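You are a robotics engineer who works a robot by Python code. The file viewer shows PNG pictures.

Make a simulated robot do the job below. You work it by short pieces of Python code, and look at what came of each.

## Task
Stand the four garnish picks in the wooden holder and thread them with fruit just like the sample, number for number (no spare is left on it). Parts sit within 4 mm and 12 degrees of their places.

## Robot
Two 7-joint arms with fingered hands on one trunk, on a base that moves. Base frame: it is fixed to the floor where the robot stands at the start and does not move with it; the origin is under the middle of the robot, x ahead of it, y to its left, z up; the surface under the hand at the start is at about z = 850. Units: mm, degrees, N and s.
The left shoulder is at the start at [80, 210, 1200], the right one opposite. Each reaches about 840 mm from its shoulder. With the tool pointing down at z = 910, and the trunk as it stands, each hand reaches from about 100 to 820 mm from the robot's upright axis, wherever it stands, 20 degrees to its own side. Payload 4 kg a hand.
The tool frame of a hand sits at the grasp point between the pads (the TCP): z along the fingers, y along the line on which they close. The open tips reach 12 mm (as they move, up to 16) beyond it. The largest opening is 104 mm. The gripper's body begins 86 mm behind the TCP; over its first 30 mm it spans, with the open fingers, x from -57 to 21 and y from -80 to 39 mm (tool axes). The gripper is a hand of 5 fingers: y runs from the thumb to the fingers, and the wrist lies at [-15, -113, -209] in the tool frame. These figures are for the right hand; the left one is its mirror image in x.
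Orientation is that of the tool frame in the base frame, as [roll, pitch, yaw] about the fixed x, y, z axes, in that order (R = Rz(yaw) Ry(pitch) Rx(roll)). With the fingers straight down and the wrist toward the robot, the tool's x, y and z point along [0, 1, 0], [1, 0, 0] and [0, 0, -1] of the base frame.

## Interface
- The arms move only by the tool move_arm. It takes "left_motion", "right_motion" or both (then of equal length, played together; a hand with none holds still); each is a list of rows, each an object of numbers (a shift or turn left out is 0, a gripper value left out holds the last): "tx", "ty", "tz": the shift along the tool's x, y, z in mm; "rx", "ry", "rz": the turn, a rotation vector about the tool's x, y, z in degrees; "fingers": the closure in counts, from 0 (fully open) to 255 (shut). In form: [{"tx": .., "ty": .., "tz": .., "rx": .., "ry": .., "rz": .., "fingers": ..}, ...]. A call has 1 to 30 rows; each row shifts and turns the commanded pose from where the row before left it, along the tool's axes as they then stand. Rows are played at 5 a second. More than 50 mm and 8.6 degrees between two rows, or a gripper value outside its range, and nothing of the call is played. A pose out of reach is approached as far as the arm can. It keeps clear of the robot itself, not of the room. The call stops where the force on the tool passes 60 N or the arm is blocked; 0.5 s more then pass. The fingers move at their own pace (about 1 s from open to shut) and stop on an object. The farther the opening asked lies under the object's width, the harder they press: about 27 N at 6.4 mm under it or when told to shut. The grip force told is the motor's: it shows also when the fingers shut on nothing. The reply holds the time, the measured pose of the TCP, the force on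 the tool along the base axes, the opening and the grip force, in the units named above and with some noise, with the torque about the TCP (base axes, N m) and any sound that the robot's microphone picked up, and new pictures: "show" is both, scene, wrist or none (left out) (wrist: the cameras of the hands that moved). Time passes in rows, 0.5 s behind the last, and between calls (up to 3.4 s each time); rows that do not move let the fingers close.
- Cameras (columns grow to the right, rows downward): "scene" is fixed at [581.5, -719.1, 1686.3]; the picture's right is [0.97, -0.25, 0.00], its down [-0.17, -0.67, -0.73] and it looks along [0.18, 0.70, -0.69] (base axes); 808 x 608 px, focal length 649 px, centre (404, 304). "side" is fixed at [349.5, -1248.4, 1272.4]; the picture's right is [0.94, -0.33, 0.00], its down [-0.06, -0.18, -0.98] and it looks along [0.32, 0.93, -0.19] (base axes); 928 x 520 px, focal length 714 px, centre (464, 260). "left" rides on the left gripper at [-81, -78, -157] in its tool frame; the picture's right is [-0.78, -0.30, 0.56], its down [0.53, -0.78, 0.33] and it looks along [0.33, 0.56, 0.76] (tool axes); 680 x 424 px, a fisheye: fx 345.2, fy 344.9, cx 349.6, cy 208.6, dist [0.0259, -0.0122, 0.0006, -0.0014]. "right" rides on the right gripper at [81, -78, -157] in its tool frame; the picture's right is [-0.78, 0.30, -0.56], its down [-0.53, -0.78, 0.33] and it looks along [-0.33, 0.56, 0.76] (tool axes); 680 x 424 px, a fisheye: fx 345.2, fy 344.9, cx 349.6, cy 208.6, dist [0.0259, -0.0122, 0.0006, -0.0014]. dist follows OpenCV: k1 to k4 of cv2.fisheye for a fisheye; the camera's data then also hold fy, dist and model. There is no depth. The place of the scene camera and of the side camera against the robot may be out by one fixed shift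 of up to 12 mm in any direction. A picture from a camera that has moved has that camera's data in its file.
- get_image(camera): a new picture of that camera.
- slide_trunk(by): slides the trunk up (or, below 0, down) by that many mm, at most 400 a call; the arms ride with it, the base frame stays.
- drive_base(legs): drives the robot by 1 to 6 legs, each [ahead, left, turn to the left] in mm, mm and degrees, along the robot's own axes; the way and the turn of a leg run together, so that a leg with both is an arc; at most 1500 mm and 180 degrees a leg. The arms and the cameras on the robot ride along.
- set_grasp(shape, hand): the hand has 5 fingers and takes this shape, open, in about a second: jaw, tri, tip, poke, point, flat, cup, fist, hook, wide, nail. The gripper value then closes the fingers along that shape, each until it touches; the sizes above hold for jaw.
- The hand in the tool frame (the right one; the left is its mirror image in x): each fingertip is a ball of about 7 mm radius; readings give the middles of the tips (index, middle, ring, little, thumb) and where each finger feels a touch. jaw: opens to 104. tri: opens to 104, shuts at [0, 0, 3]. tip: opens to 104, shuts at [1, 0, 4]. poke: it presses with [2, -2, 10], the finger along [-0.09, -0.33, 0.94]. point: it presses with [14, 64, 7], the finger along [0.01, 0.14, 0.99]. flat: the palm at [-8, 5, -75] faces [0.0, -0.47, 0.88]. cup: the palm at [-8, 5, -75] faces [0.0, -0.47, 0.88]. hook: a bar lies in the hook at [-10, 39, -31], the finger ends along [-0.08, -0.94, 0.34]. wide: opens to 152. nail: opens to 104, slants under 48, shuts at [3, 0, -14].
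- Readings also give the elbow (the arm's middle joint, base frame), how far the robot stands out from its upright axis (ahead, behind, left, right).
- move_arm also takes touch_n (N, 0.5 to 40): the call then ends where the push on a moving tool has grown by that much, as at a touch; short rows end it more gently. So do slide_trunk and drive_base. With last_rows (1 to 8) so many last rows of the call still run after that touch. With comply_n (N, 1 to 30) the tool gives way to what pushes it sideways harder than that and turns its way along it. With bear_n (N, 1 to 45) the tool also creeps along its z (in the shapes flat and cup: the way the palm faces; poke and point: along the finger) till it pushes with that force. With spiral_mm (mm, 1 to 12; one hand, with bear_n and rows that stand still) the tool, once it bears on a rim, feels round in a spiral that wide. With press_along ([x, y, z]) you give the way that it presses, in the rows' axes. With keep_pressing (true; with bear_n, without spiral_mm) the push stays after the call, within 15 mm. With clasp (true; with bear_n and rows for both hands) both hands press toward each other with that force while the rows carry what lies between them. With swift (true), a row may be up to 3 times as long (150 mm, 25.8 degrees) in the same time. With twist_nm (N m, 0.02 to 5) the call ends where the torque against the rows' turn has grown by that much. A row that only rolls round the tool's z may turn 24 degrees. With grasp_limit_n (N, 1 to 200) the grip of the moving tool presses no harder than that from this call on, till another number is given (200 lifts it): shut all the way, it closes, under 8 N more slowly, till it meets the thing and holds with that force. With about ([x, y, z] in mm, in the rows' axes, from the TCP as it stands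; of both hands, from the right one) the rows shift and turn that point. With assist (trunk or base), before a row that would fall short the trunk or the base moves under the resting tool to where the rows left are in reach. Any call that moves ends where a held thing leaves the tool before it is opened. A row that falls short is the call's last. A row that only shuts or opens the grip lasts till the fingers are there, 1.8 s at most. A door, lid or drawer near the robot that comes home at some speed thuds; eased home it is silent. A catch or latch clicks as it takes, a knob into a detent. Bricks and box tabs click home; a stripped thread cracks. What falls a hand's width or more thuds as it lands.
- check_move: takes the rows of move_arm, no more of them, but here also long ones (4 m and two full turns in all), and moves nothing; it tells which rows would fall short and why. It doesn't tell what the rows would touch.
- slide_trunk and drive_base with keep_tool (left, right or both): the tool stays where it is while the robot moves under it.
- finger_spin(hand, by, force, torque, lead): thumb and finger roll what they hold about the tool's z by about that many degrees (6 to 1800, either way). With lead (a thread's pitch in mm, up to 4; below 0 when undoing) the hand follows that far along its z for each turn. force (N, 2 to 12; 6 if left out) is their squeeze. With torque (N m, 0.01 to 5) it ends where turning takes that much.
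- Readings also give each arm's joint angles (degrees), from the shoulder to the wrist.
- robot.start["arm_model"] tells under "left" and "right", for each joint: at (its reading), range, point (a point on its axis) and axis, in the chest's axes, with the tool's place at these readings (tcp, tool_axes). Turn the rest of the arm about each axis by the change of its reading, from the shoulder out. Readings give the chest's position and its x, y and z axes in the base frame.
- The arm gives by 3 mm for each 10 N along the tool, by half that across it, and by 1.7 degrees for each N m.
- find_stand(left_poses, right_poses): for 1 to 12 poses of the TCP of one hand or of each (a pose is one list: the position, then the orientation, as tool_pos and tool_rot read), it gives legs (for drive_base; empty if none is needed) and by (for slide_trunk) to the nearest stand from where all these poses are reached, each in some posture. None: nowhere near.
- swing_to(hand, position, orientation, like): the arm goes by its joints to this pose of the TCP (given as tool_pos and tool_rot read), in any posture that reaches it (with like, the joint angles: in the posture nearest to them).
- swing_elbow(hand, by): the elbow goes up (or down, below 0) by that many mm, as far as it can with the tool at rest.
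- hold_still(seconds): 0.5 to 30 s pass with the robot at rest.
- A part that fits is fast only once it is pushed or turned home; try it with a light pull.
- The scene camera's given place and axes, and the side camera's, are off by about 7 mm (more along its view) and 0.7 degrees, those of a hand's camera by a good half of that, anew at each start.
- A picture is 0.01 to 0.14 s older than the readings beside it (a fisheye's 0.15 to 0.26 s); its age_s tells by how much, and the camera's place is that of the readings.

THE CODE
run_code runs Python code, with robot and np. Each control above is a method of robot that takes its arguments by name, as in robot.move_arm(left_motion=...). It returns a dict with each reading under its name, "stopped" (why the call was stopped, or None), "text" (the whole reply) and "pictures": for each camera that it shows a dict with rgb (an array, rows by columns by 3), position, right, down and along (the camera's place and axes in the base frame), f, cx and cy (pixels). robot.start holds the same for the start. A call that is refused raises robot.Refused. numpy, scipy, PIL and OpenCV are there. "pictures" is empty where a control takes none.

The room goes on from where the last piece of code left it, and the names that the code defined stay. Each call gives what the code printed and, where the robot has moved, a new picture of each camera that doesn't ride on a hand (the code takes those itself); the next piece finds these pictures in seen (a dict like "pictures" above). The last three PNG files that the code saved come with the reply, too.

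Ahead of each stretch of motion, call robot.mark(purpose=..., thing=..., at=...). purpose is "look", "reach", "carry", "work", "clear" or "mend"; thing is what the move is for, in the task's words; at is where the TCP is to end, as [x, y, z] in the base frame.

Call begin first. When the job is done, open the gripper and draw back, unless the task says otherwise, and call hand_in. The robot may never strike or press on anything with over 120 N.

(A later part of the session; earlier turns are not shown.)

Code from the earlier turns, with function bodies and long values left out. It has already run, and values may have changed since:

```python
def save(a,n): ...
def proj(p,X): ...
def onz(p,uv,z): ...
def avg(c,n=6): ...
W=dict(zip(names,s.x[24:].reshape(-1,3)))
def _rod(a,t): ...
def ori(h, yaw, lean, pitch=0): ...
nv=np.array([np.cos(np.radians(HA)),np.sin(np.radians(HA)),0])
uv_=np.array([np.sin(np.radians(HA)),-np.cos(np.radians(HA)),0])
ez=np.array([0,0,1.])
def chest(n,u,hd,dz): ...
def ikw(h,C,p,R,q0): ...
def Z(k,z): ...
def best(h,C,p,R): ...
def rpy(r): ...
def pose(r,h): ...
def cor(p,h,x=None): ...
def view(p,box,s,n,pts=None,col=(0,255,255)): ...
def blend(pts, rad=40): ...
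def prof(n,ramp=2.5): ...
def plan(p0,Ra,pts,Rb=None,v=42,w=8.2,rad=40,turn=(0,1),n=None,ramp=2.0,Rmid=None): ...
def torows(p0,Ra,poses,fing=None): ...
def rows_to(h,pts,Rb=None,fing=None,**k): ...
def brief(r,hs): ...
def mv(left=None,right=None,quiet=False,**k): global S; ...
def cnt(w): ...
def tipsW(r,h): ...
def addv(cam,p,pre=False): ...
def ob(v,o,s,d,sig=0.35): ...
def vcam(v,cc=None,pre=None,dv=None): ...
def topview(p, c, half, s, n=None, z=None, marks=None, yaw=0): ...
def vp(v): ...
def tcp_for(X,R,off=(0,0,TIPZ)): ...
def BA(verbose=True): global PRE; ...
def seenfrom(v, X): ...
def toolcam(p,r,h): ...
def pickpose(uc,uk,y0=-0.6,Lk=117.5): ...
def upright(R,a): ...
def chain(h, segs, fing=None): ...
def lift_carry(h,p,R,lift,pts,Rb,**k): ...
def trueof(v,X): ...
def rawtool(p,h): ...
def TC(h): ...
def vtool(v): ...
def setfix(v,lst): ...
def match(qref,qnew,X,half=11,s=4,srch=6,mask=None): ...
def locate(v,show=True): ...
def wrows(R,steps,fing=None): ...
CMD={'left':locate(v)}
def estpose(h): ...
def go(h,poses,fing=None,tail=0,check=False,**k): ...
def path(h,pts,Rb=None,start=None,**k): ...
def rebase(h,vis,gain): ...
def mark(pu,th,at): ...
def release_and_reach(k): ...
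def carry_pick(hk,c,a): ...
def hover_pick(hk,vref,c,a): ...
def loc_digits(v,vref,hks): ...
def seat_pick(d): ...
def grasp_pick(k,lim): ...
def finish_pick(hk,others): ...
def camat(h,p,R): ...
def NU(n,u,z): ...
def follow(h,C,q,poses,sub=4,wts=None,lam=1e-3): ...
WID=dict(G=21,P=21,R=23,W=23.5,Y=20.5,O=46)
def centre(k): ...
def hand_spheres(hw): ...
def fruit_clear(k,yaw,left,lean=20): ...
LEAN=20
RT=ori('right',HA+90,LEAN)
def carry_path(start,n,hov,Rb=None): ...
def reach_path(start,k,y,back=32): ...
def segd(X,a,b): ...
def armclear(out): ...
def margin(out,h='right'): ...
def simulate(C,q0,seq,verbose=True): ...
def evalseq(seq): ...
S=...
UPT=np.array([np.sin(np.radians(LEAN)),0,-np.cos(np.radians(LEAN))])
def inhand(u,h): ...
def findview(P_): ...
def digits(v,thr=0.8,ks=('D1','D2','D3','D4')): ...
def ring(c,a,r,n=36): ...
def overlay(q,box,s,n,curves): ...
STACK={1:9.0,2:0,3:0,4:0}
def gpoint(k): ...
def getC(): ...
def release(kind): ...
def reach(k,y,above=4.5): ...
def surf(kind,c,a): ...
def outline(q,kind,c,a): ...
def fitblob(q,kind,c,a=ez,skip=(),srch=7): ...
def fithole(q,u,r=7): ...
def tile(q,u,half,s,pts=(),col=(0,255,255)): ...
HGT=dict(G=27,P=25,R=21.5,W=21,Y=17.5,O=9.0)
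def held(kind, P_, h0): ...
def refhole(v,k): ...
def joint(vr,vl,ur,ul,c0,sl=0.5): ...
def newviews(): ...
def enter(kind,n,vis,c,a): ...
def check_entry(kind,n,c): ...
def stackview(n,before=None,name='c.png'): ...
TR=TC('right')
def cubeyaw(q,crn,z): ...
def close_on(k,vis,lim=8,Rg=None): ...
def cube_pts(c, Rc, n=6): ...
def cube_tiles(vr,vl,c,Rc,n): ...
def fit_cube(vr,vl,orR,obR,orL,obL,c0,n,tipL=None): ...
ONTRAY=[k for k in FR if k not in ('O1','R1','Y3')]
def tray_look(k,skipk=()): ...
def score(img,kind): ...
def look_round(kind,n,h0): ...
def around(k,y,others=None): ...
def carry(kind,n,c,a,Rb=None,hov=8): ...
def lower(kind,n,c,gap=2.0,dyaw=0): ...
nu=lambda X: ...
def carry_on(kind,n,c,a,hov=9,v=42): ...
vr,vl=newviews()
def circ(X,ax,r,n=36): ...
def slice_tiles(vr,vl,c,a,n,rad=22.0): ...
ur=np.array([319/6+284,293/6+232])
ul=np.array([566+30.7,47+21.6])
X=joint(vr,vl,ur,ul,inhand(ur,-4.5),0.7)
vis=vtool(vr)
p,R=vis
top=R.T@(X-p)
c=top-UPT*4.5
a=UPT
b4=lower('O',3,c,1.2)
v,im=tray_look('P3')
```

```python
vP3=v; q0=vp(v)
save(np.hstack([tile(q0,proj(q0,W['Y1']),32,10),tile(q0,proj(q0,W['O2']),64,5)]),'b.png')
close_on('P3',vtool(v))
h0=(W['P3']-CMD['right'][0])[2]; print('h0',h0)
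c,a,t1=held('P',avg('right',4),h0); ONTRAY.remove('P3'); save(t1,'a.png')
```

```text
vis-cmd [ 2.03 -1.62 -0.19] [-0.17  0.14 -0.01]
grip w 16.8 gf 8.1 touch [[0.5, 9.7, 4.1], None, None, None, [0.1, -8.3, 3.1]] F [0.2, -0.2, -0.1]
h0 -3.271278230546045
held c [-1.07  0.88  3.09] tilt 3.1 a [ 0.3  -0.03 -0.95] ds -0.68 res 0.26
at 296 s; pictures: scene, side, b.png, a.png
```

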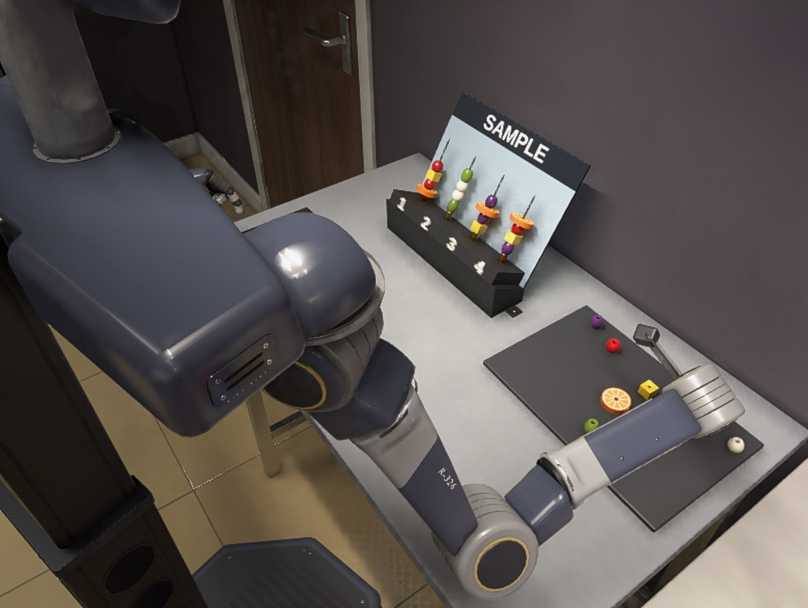

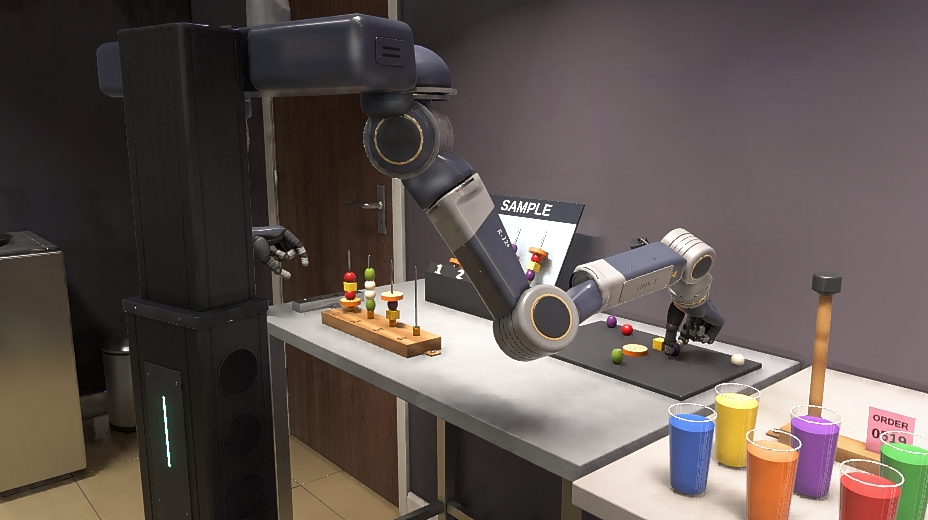

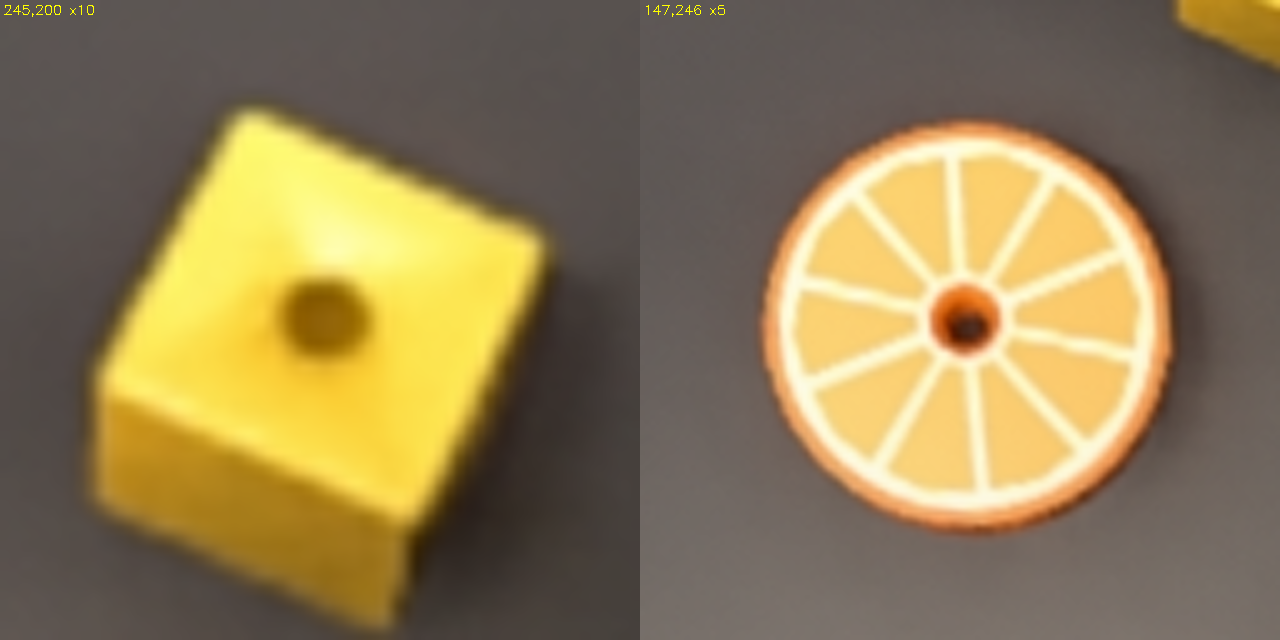

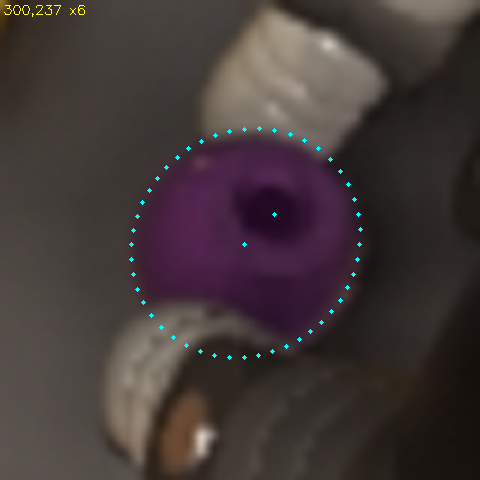

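```python
crn=np.array([(240,98),(556,236),(414,536),(92,388)])/10+[245,200]
ywY1,Xc=cubeyaw(q0,crn,W['Y1'][2]); print(ywY1,Xc,W['Y1']); W['Y1']=Xc
Xo=onz(q0,np.array([(966-640)/5+147,319/5+246]),W['O2'][2]); print(Xo,W['O2']); W['O2']=Xo
carry('P',3,c,a)
vis,c,a=look_round('P',3,h0)
```

```text
sides [20.34 20.98 19.9  20.68]
19.098286306851477 [1102.17 -165.92  877.19] [1101.36 -166.47  877.19]
[1045.53 -170.48  869.29] [1045.09 -170.57  869.29]
rows 19 arm clear 163 margin 23
at [660.7, 89.1, 1028.7] w 16.6 gf 7.0 q [17.7, 53.2, -58.7, 98.3, 77.0, -86.1, -2.7]
{'D1': 0.84, 'D2': 0.94, 'D3': 0.95, 'D4': 0.95} {'D1': 0.94, 'D2': 0.89, 'D3': 0.79, 'D4': 0.74}
held c [-1.09  1.12  3.09] tilt 1.2 a [ 0.36  0.   -0.93] ds -0.48 res 0.19
joint max res 1.0 dvR [-1.04  1.   -0.67]
bottom-tip [0.63 0.28 7.07] c [-1.23  1.26  3.36] left ds/res -1.02 0.33
at 301 s; pictures: scene, side, a.png
```

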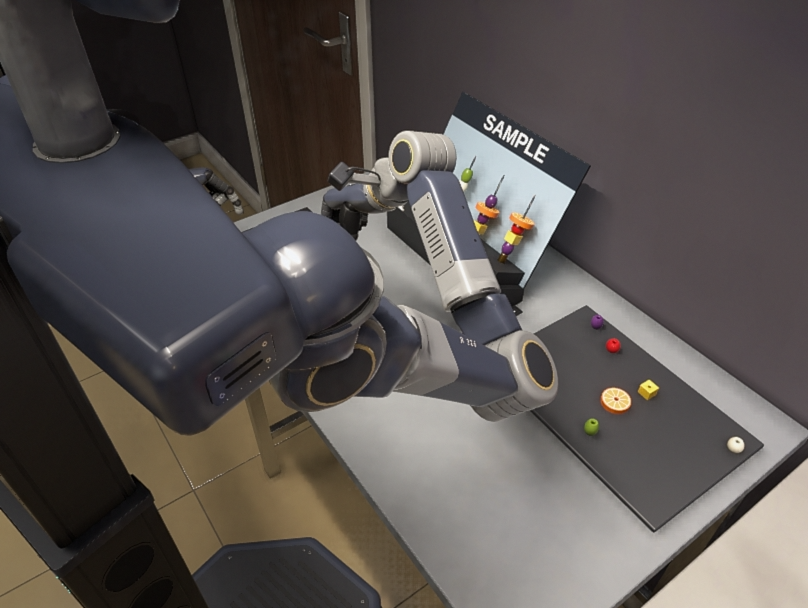

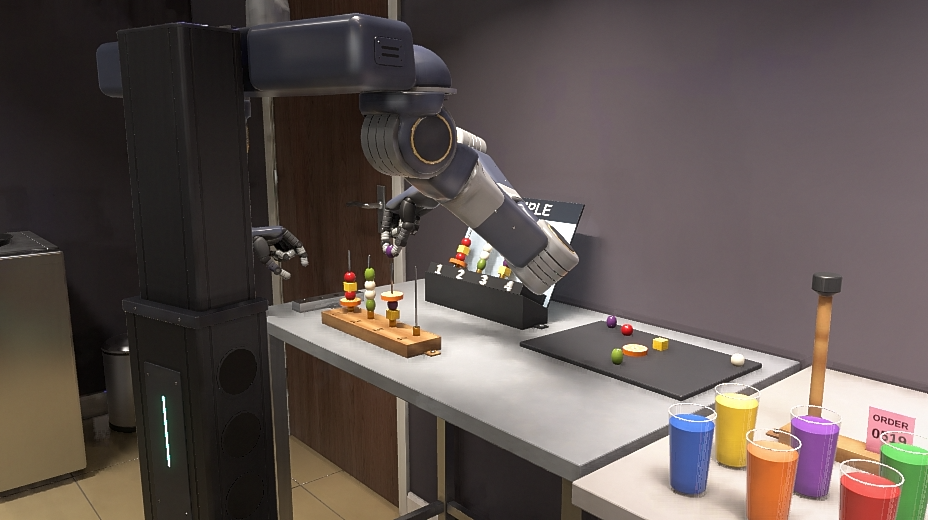

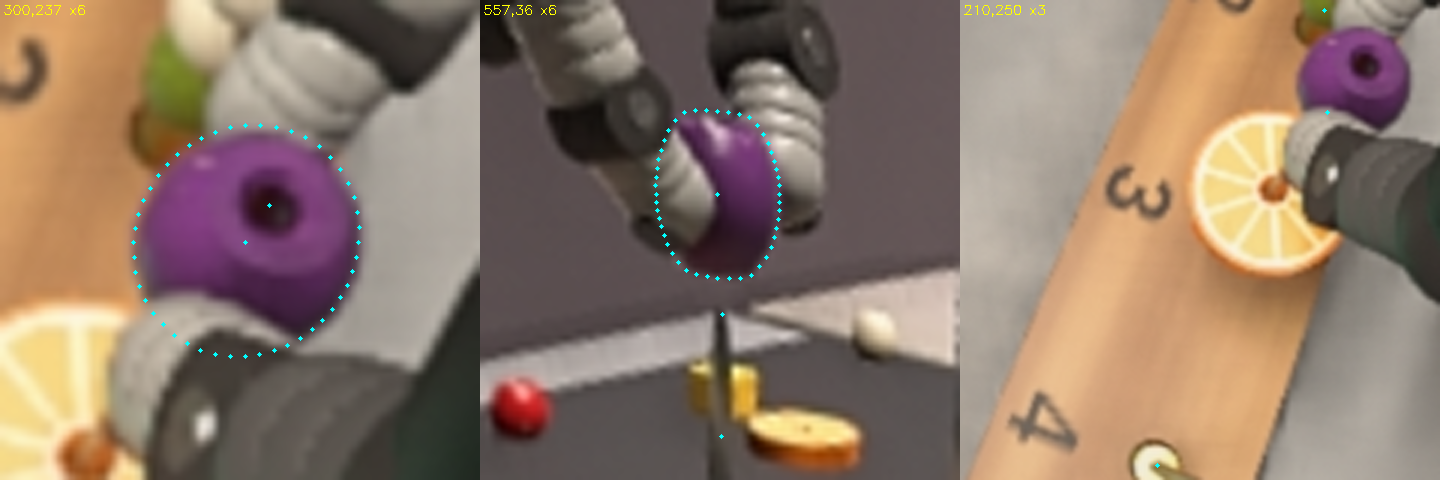

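```python
enter('P',3,vis,c,a)
d=check_entry('P',3,c)
```

```text
vis-cmd [-0.24 -0.01 -0.61] [ 0.17 -0.1  -0.13]
entered: F [0.3, 0.2, -0.8] w 16.6 gf 8.0
moved in hand px 0.4 0.14
at 304 s; pictures: scene, side, b.png
```

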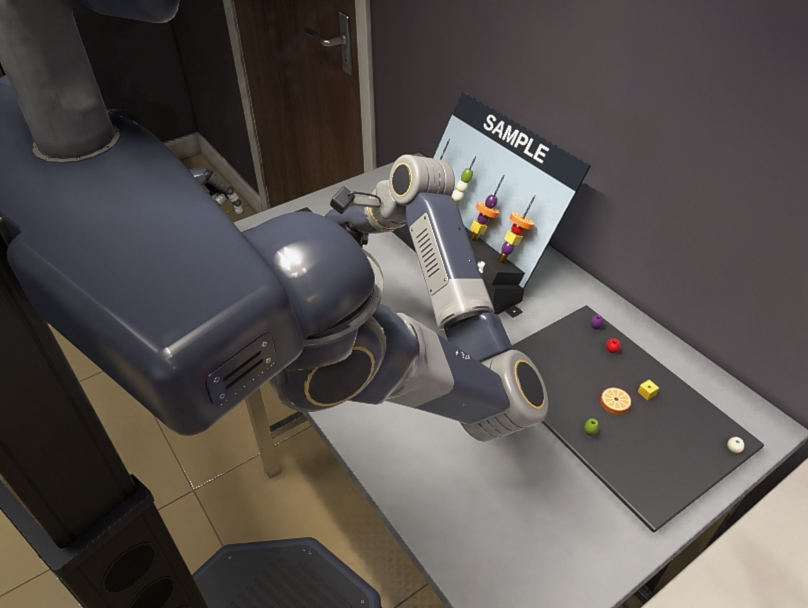

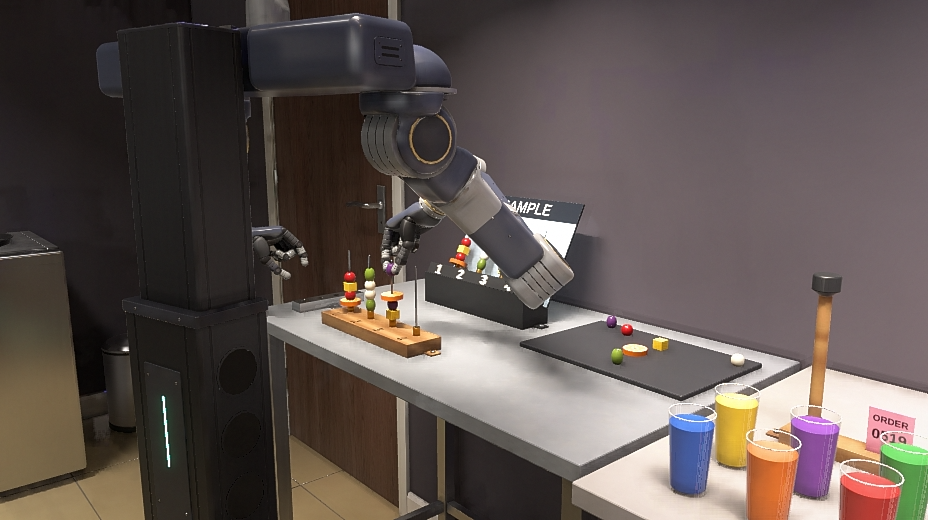

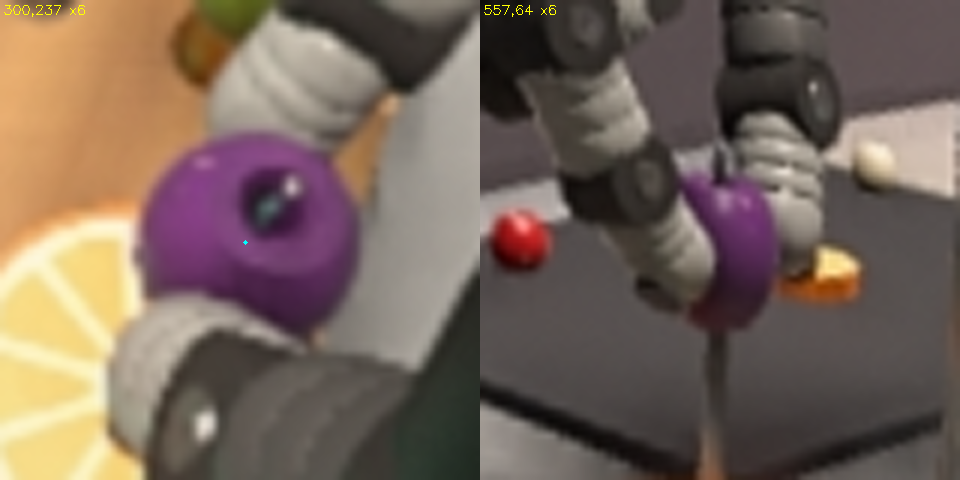

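```python
b4=lower('P',3,c,1.5)
release('P')
g,Rg=reach('P2',35)
stackview(3,b4)
v,im=tray_look('P2'); save(im,'a.png')
```

```text
lowered: F [-0.2, 0.0, 0.2] gf 8.5 [659.8, 89.8, 961.6]
released: w 34.7 gf 0.1
rows 18 arm clear 169 margin 26 elbow z 1018
at [1089.7, -11.7, 879.9] q [41.1, 48.0, -49.0, 58.2, 52.6, -56.2, 2.3] F [0.1, -0.5, 0.0] w 34.8
dv [ 0.09 -0.39 -0.01 -0.02 -0.   -0.01] {'P2': 0.0}
{'P2': [-0.19, 0.14]}
target in tool [-3.1  -0.07  5.16]
at 311 s; pictures: scene, side, c.png, a.png
```

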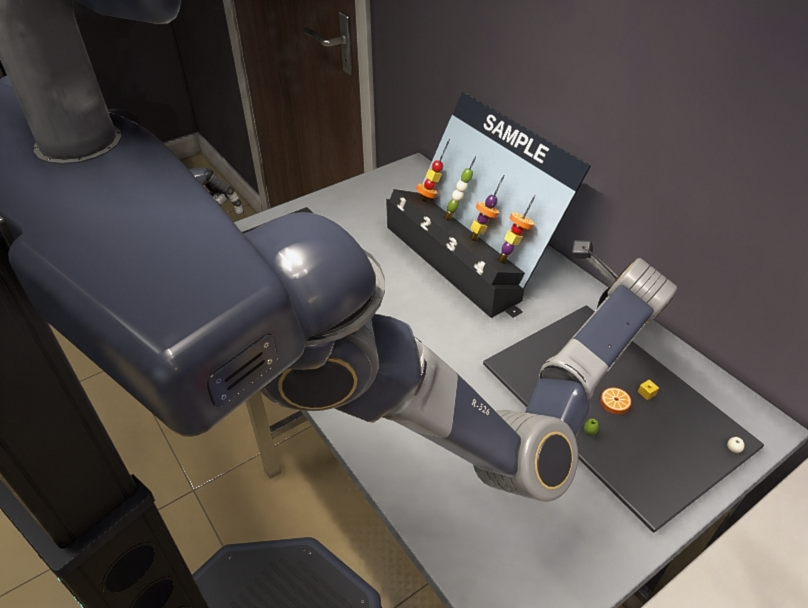

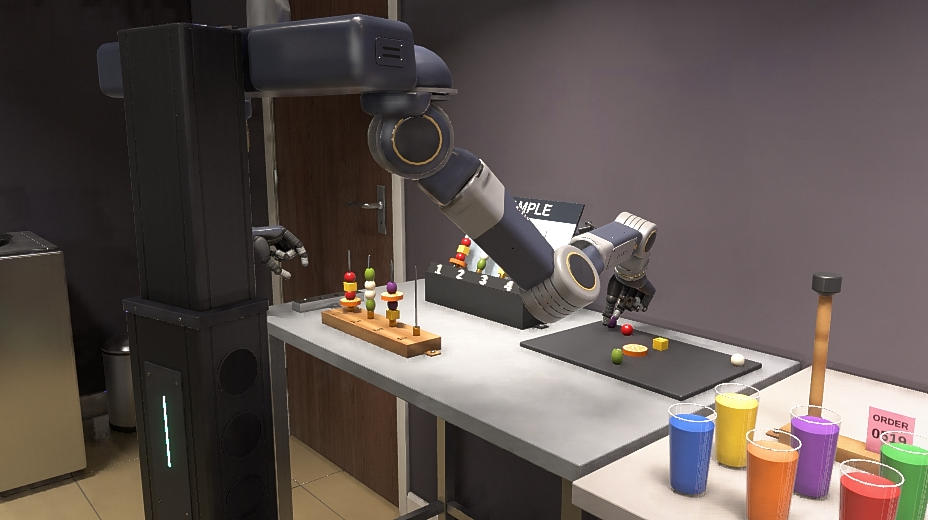

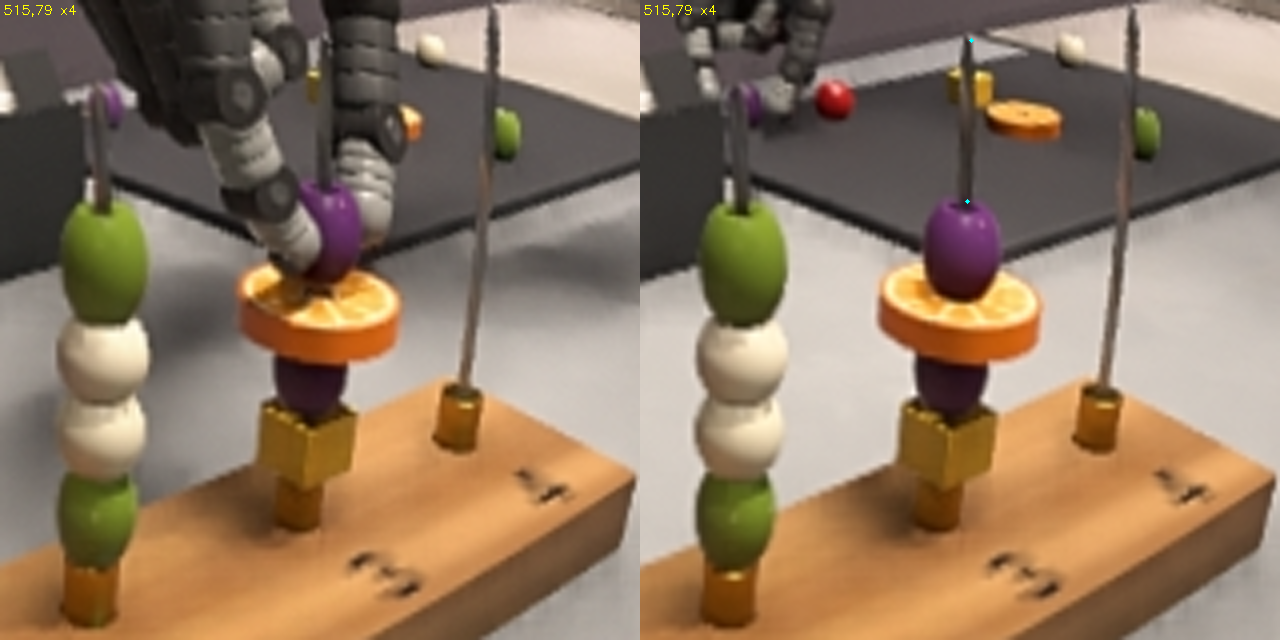

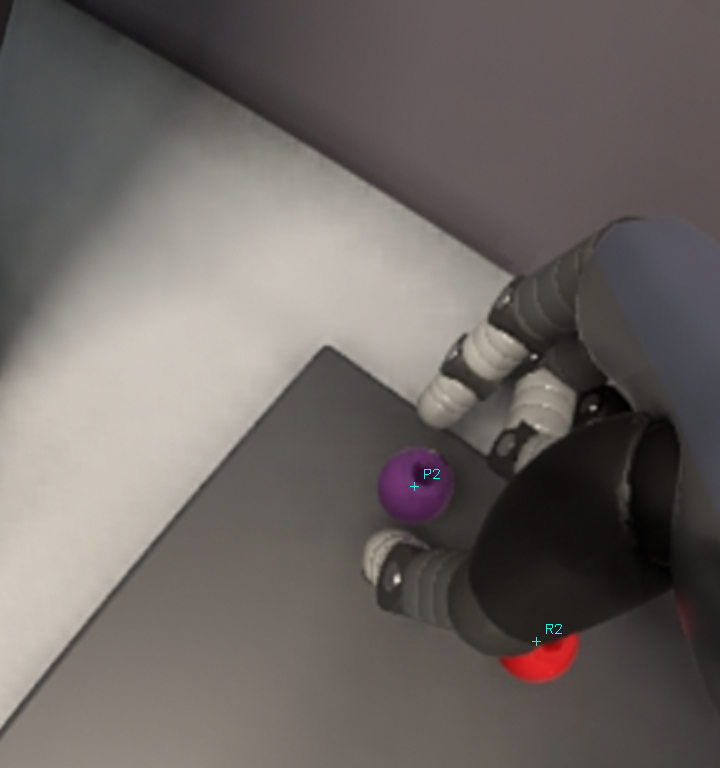

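```python
close_on('P2',vtool(v))
h0=(W['P2']-CMD['right'][0])[2]; print('h0',h0)
c,a,t1=held('P',avg('right',4),h0); ONTRAY.remove('P2'); save(t1,'a.png')
```

```text
vis-cmd [-0.6   1.02  1.41] [-0.27 -0.02 -0.2 ]
grip w 18.9 gf 8.6 touch [[2.2, 9.2, 2.2], None, None, None, [-1.1, -10.6, 3.9]] F [0.3, 0.1, 0.5]
h0 -3.272811913991063
held c [-1.07 -0.68  3.09] tilt 2.8 a [ 0.3  -0.03 -0.95] ds -0.51 res 0.36
at 312 s; pictures: scene, side, a.png
```

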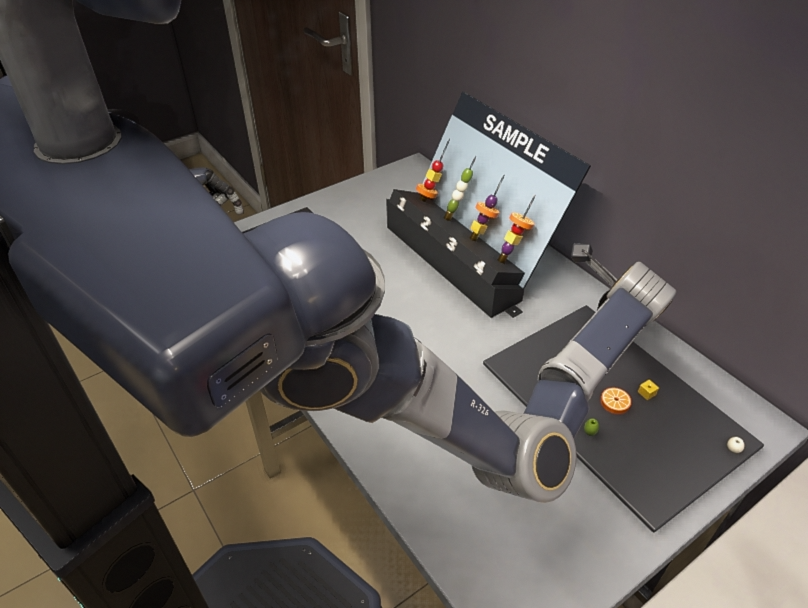

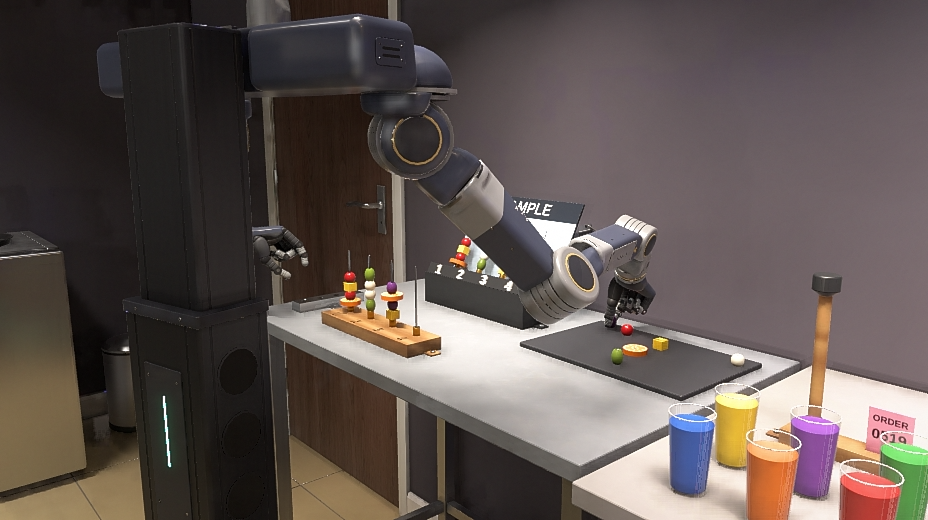

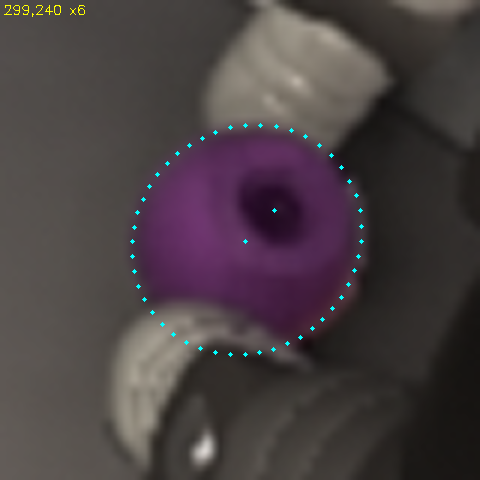

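```python
carry('P',4,c,a)
vis,c,a=look_round('P',4,h0)
```

```text
rows 17 arm clear 169 margin 17
at [687.9, 17.0, 1030.6] w 15.8 gf 8.2 q [32.3, 48.2, -59.2, 107.7, 80.4, -93.6, -7.0]
{'D1': 0.77, 'D2': 0.88, 'D3': 0.95, 'D4': 0.94} {'D1': 0.94, 'D2': 0.9, 'D3': 0.79, 'D4': 0.73}
held c [-0.12  0.94  3.44] tilt 3.7 a [ 0.3  -0.05 -0.95] ds -0.52 res 0.22
joint max res 0.7 dvR [-0.04 -0.16 -0.43]
bottom-tip [-1.62  0.68  7.88] c [-0.    0.83  3.21] left ds/res -0.75 0.22
at 317 s; pictures: scene, side, a.png
```

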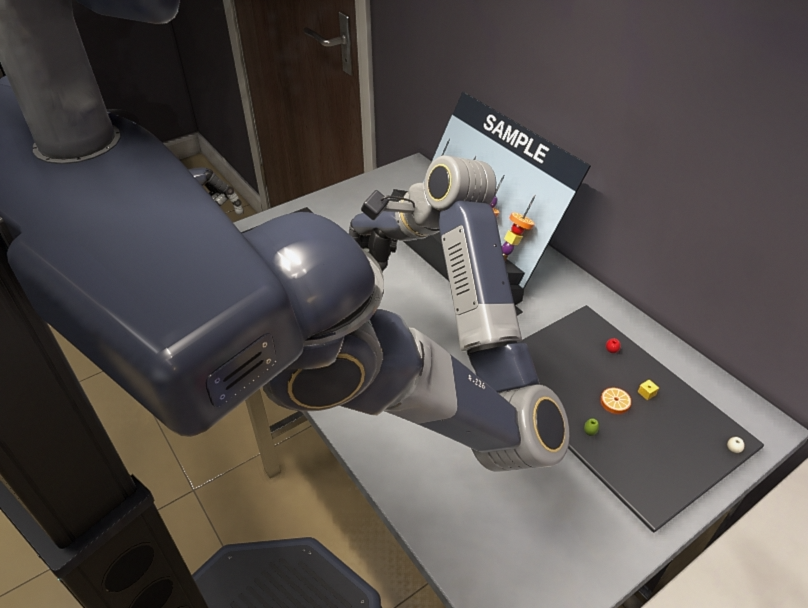

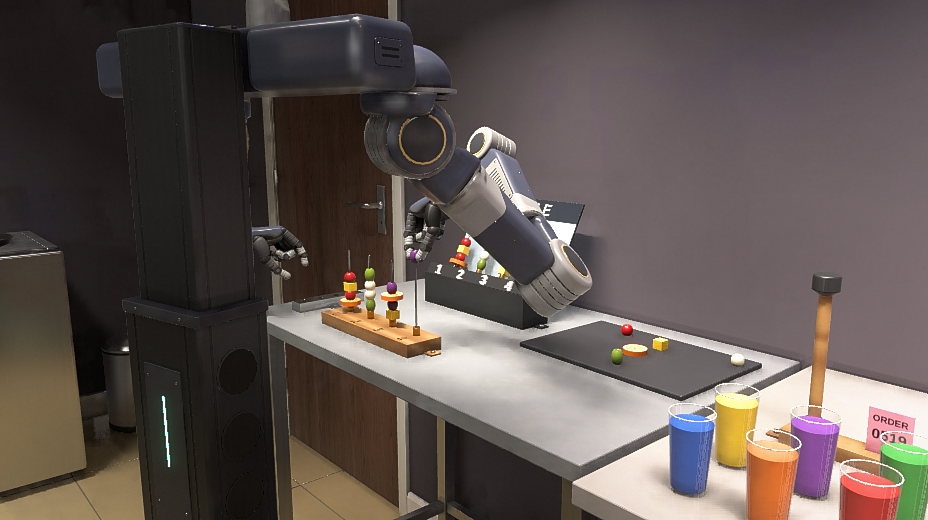

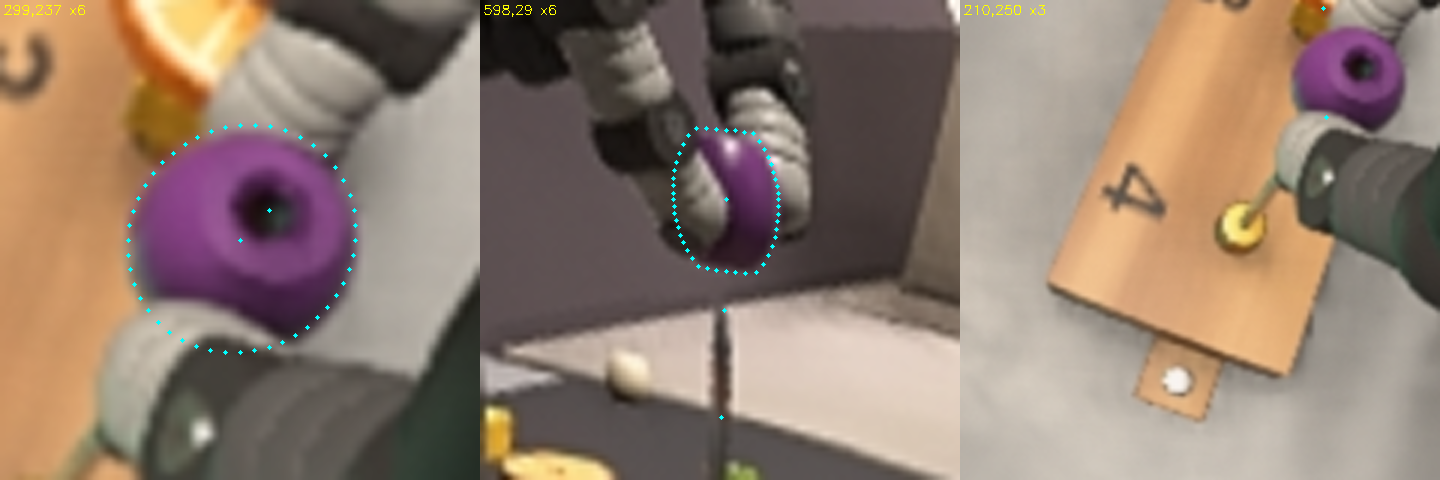

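```python
a=a+UPT*0.4; a/=np.linalg.norm(a)
enter('P',4,vis,c,a)
d=check_entry('P',4,c)
```

```text
vis-cmd [-0.02 -0.57 -0.37] [-0.02 -0.19 -0.11]
entered: F [-0.9, 1.1, 0.7] w 16.5 gf 8.3
moved in hand px 1.2 0.16
at 319 s; pictures: scene, side, b.png
```

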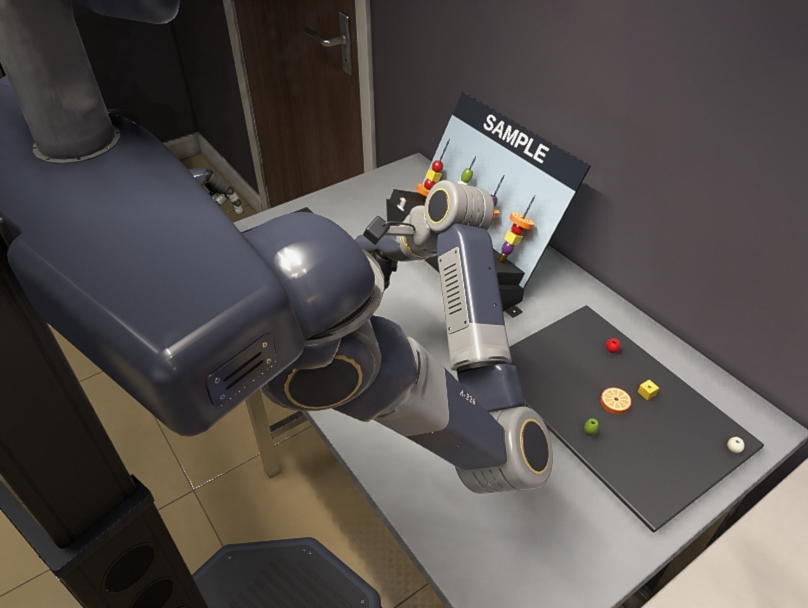

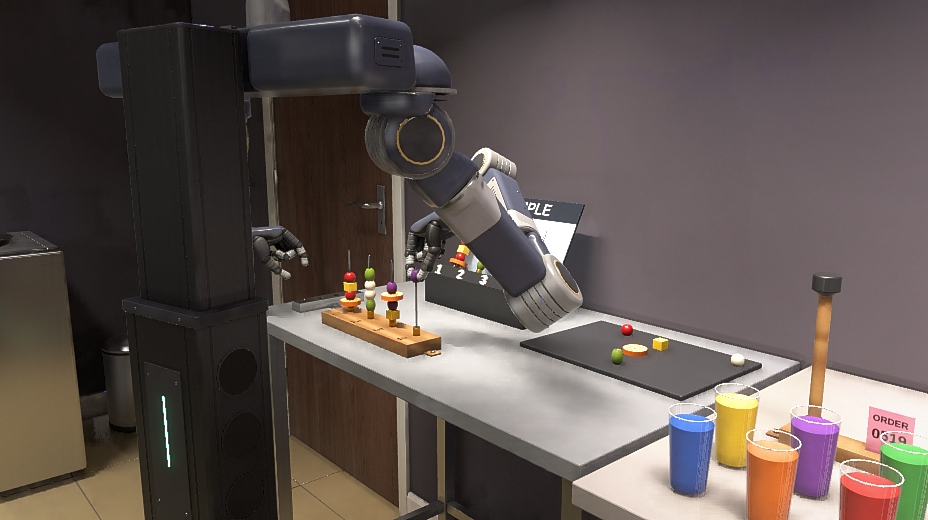

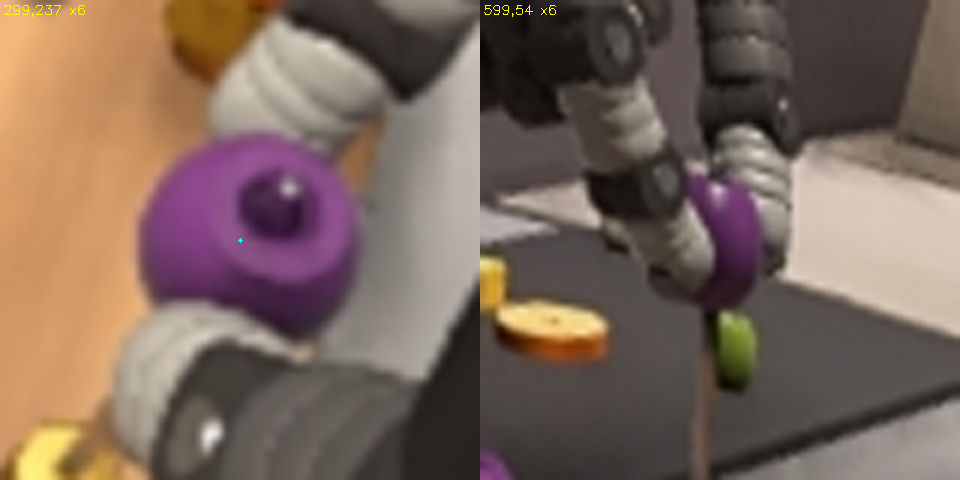

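```python
b4=lower('P',4,c,0.5)
release('P')
WID['Y']=18
g,Rg=reach('Y1',19.5,9)
WID['Y']=20
stackview(4,b4)
v,im=tray_look('Y1'); save(im,'a.png')
PR=dict(TR); PR['rgb']=v['img']; save(view(PR,(300,250,370,320),14,None,{}),'b.png')
```

```text
lowered: F [-0.2, 0.9, 0.2] gf 8.4 [688.7, 17.3, 906.8]
released: w 31.4 gf 0.1
rows 21 arm clear 174 margin 26 elbow z 994
at [1102.7, -165.6, 882.2] q [62.8, 39.4, -47.7, 71.5, 47.1, -61.9, 2.8] F [0.8, -0.3, -0.1] w 30.4
dv [-0.91  1.24 -0.91  0.03  0.06  0.1 ] {'R2': 0.2, 'O2': 1.0}
{}
target in tool [-3.39 -0.75  7.05]
at 328 s; pictures: scene, side, c.png, a.png, b.png
```

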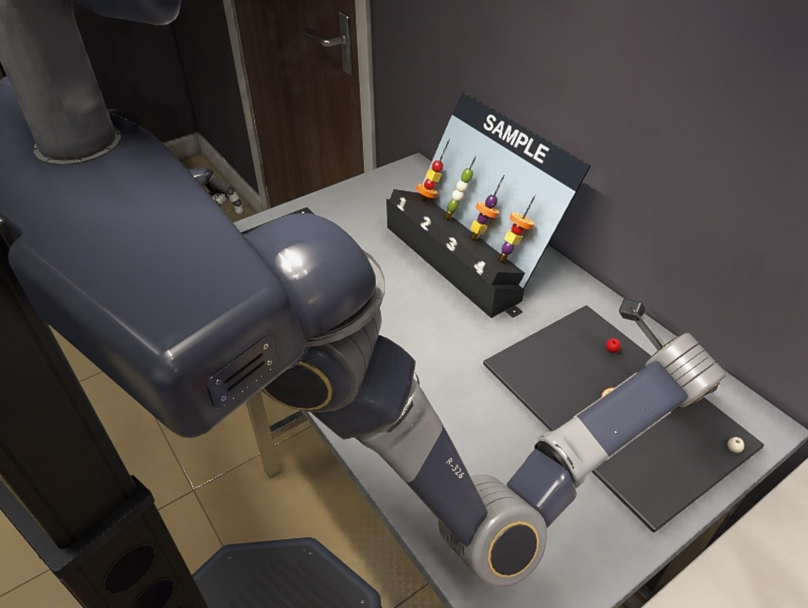

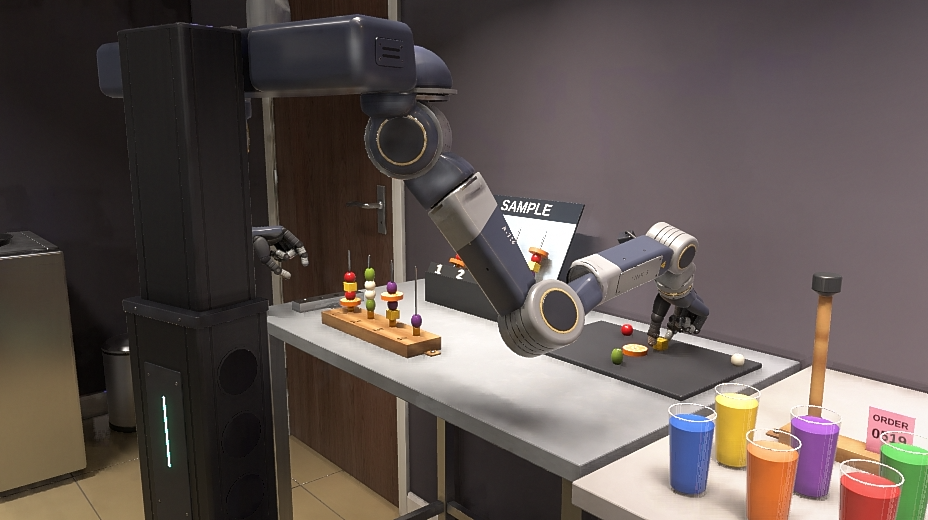

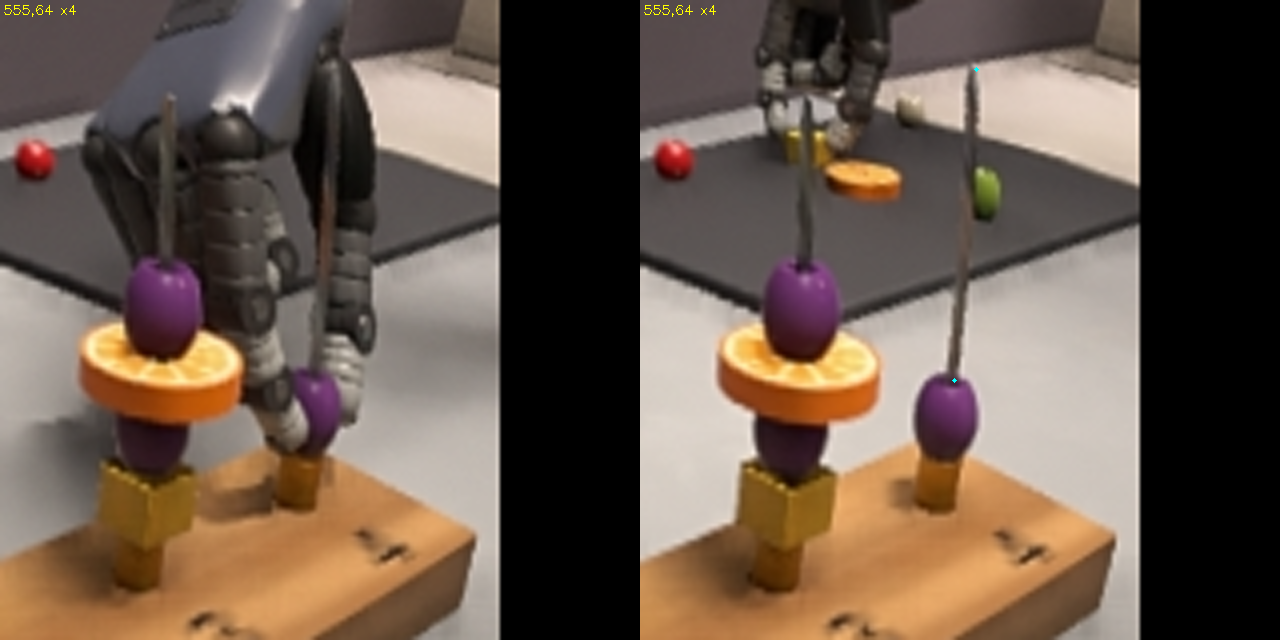

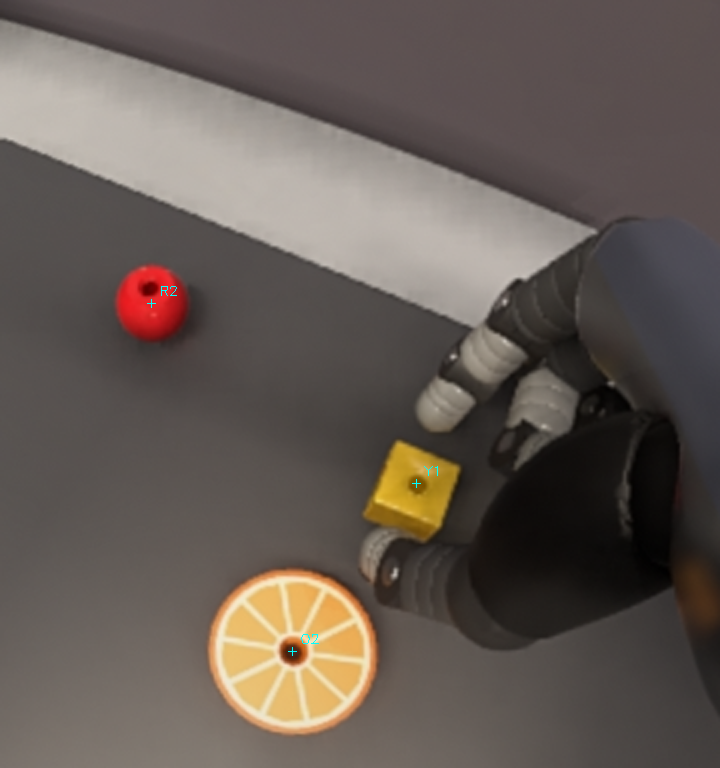

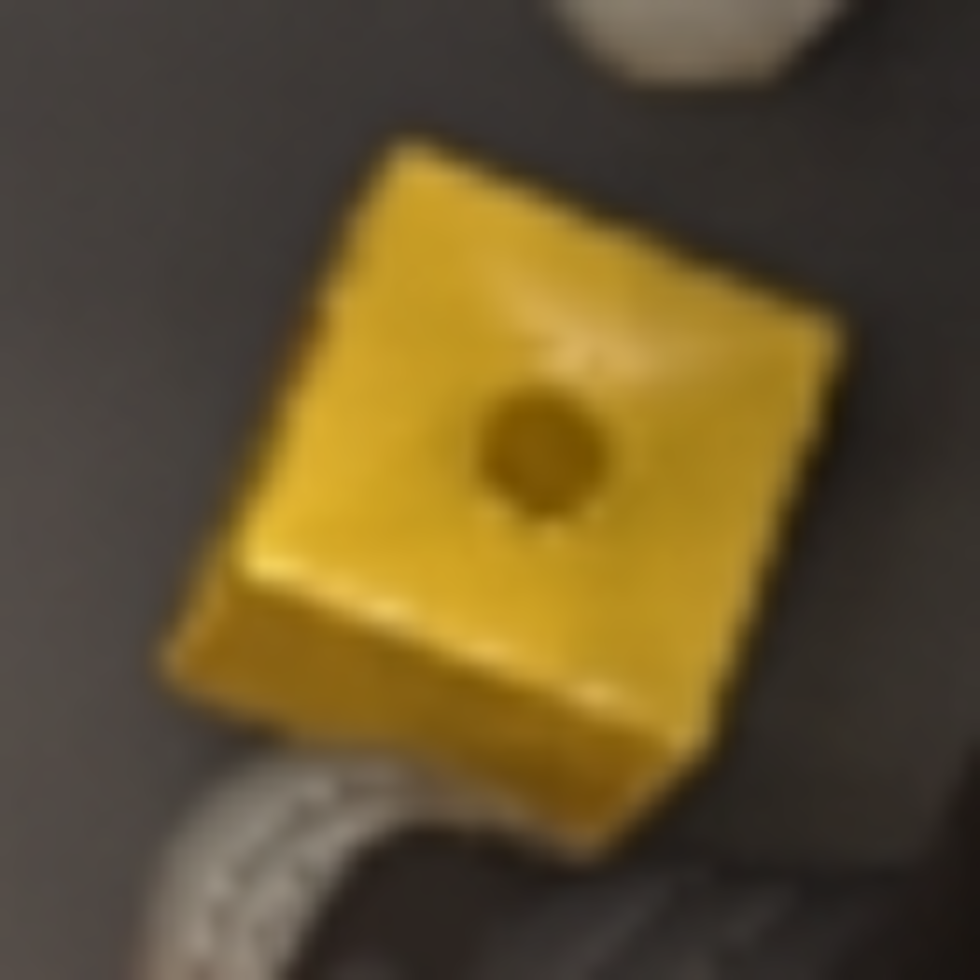

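```python
crn=np.array([(400,130),(852,316),(706,756),(234,576)])/14+[300,250]
q0=vp(v); print('pred',proj(q0,W['Y1']),'seen',crn.mean(0))
W['Y1']=onz(q0,crn.mean(0),W['Y1'][2]); print(W['Y1'])
yw,Xc=cubeyaw(q0,crn,W['Y1'][2]); print(yw,Xc)
assert abs(yw-19.5)<5
close_on('Y1',vtool(v),8,ori('right',yw,LEAN))
h0=(W['Y1']-CMD['right'][0])[2]; print('h0',h0); ONTRAY.remove('Y1')
PR=dict(TR); PR['rgb']=avg('right',4)['rgb']; save(view(PR,(300,250,370,320),14,None,{}),'b.png')
```

```text
pred [338.26 281.55] seen [339.14 281.75]
[1102.43 -166.37  877.19]
sides [20.08 20.13 19.83 20.49]
19.74757152571919 [1102.6  -166.36  877.19]
vis-cmd [ 0.49  0.99 -1.22] [0.   0.22 0.48]
grip w 15.6 gf 8.3 touch [[1.8, 9.7, 4.4], None, None, None, [-0.4, -9.7, 2.7]] F [0.2, -0.4, 0.2]
h0 3.321857177652305
at 329 s; pictures: scene, side, b.png
```

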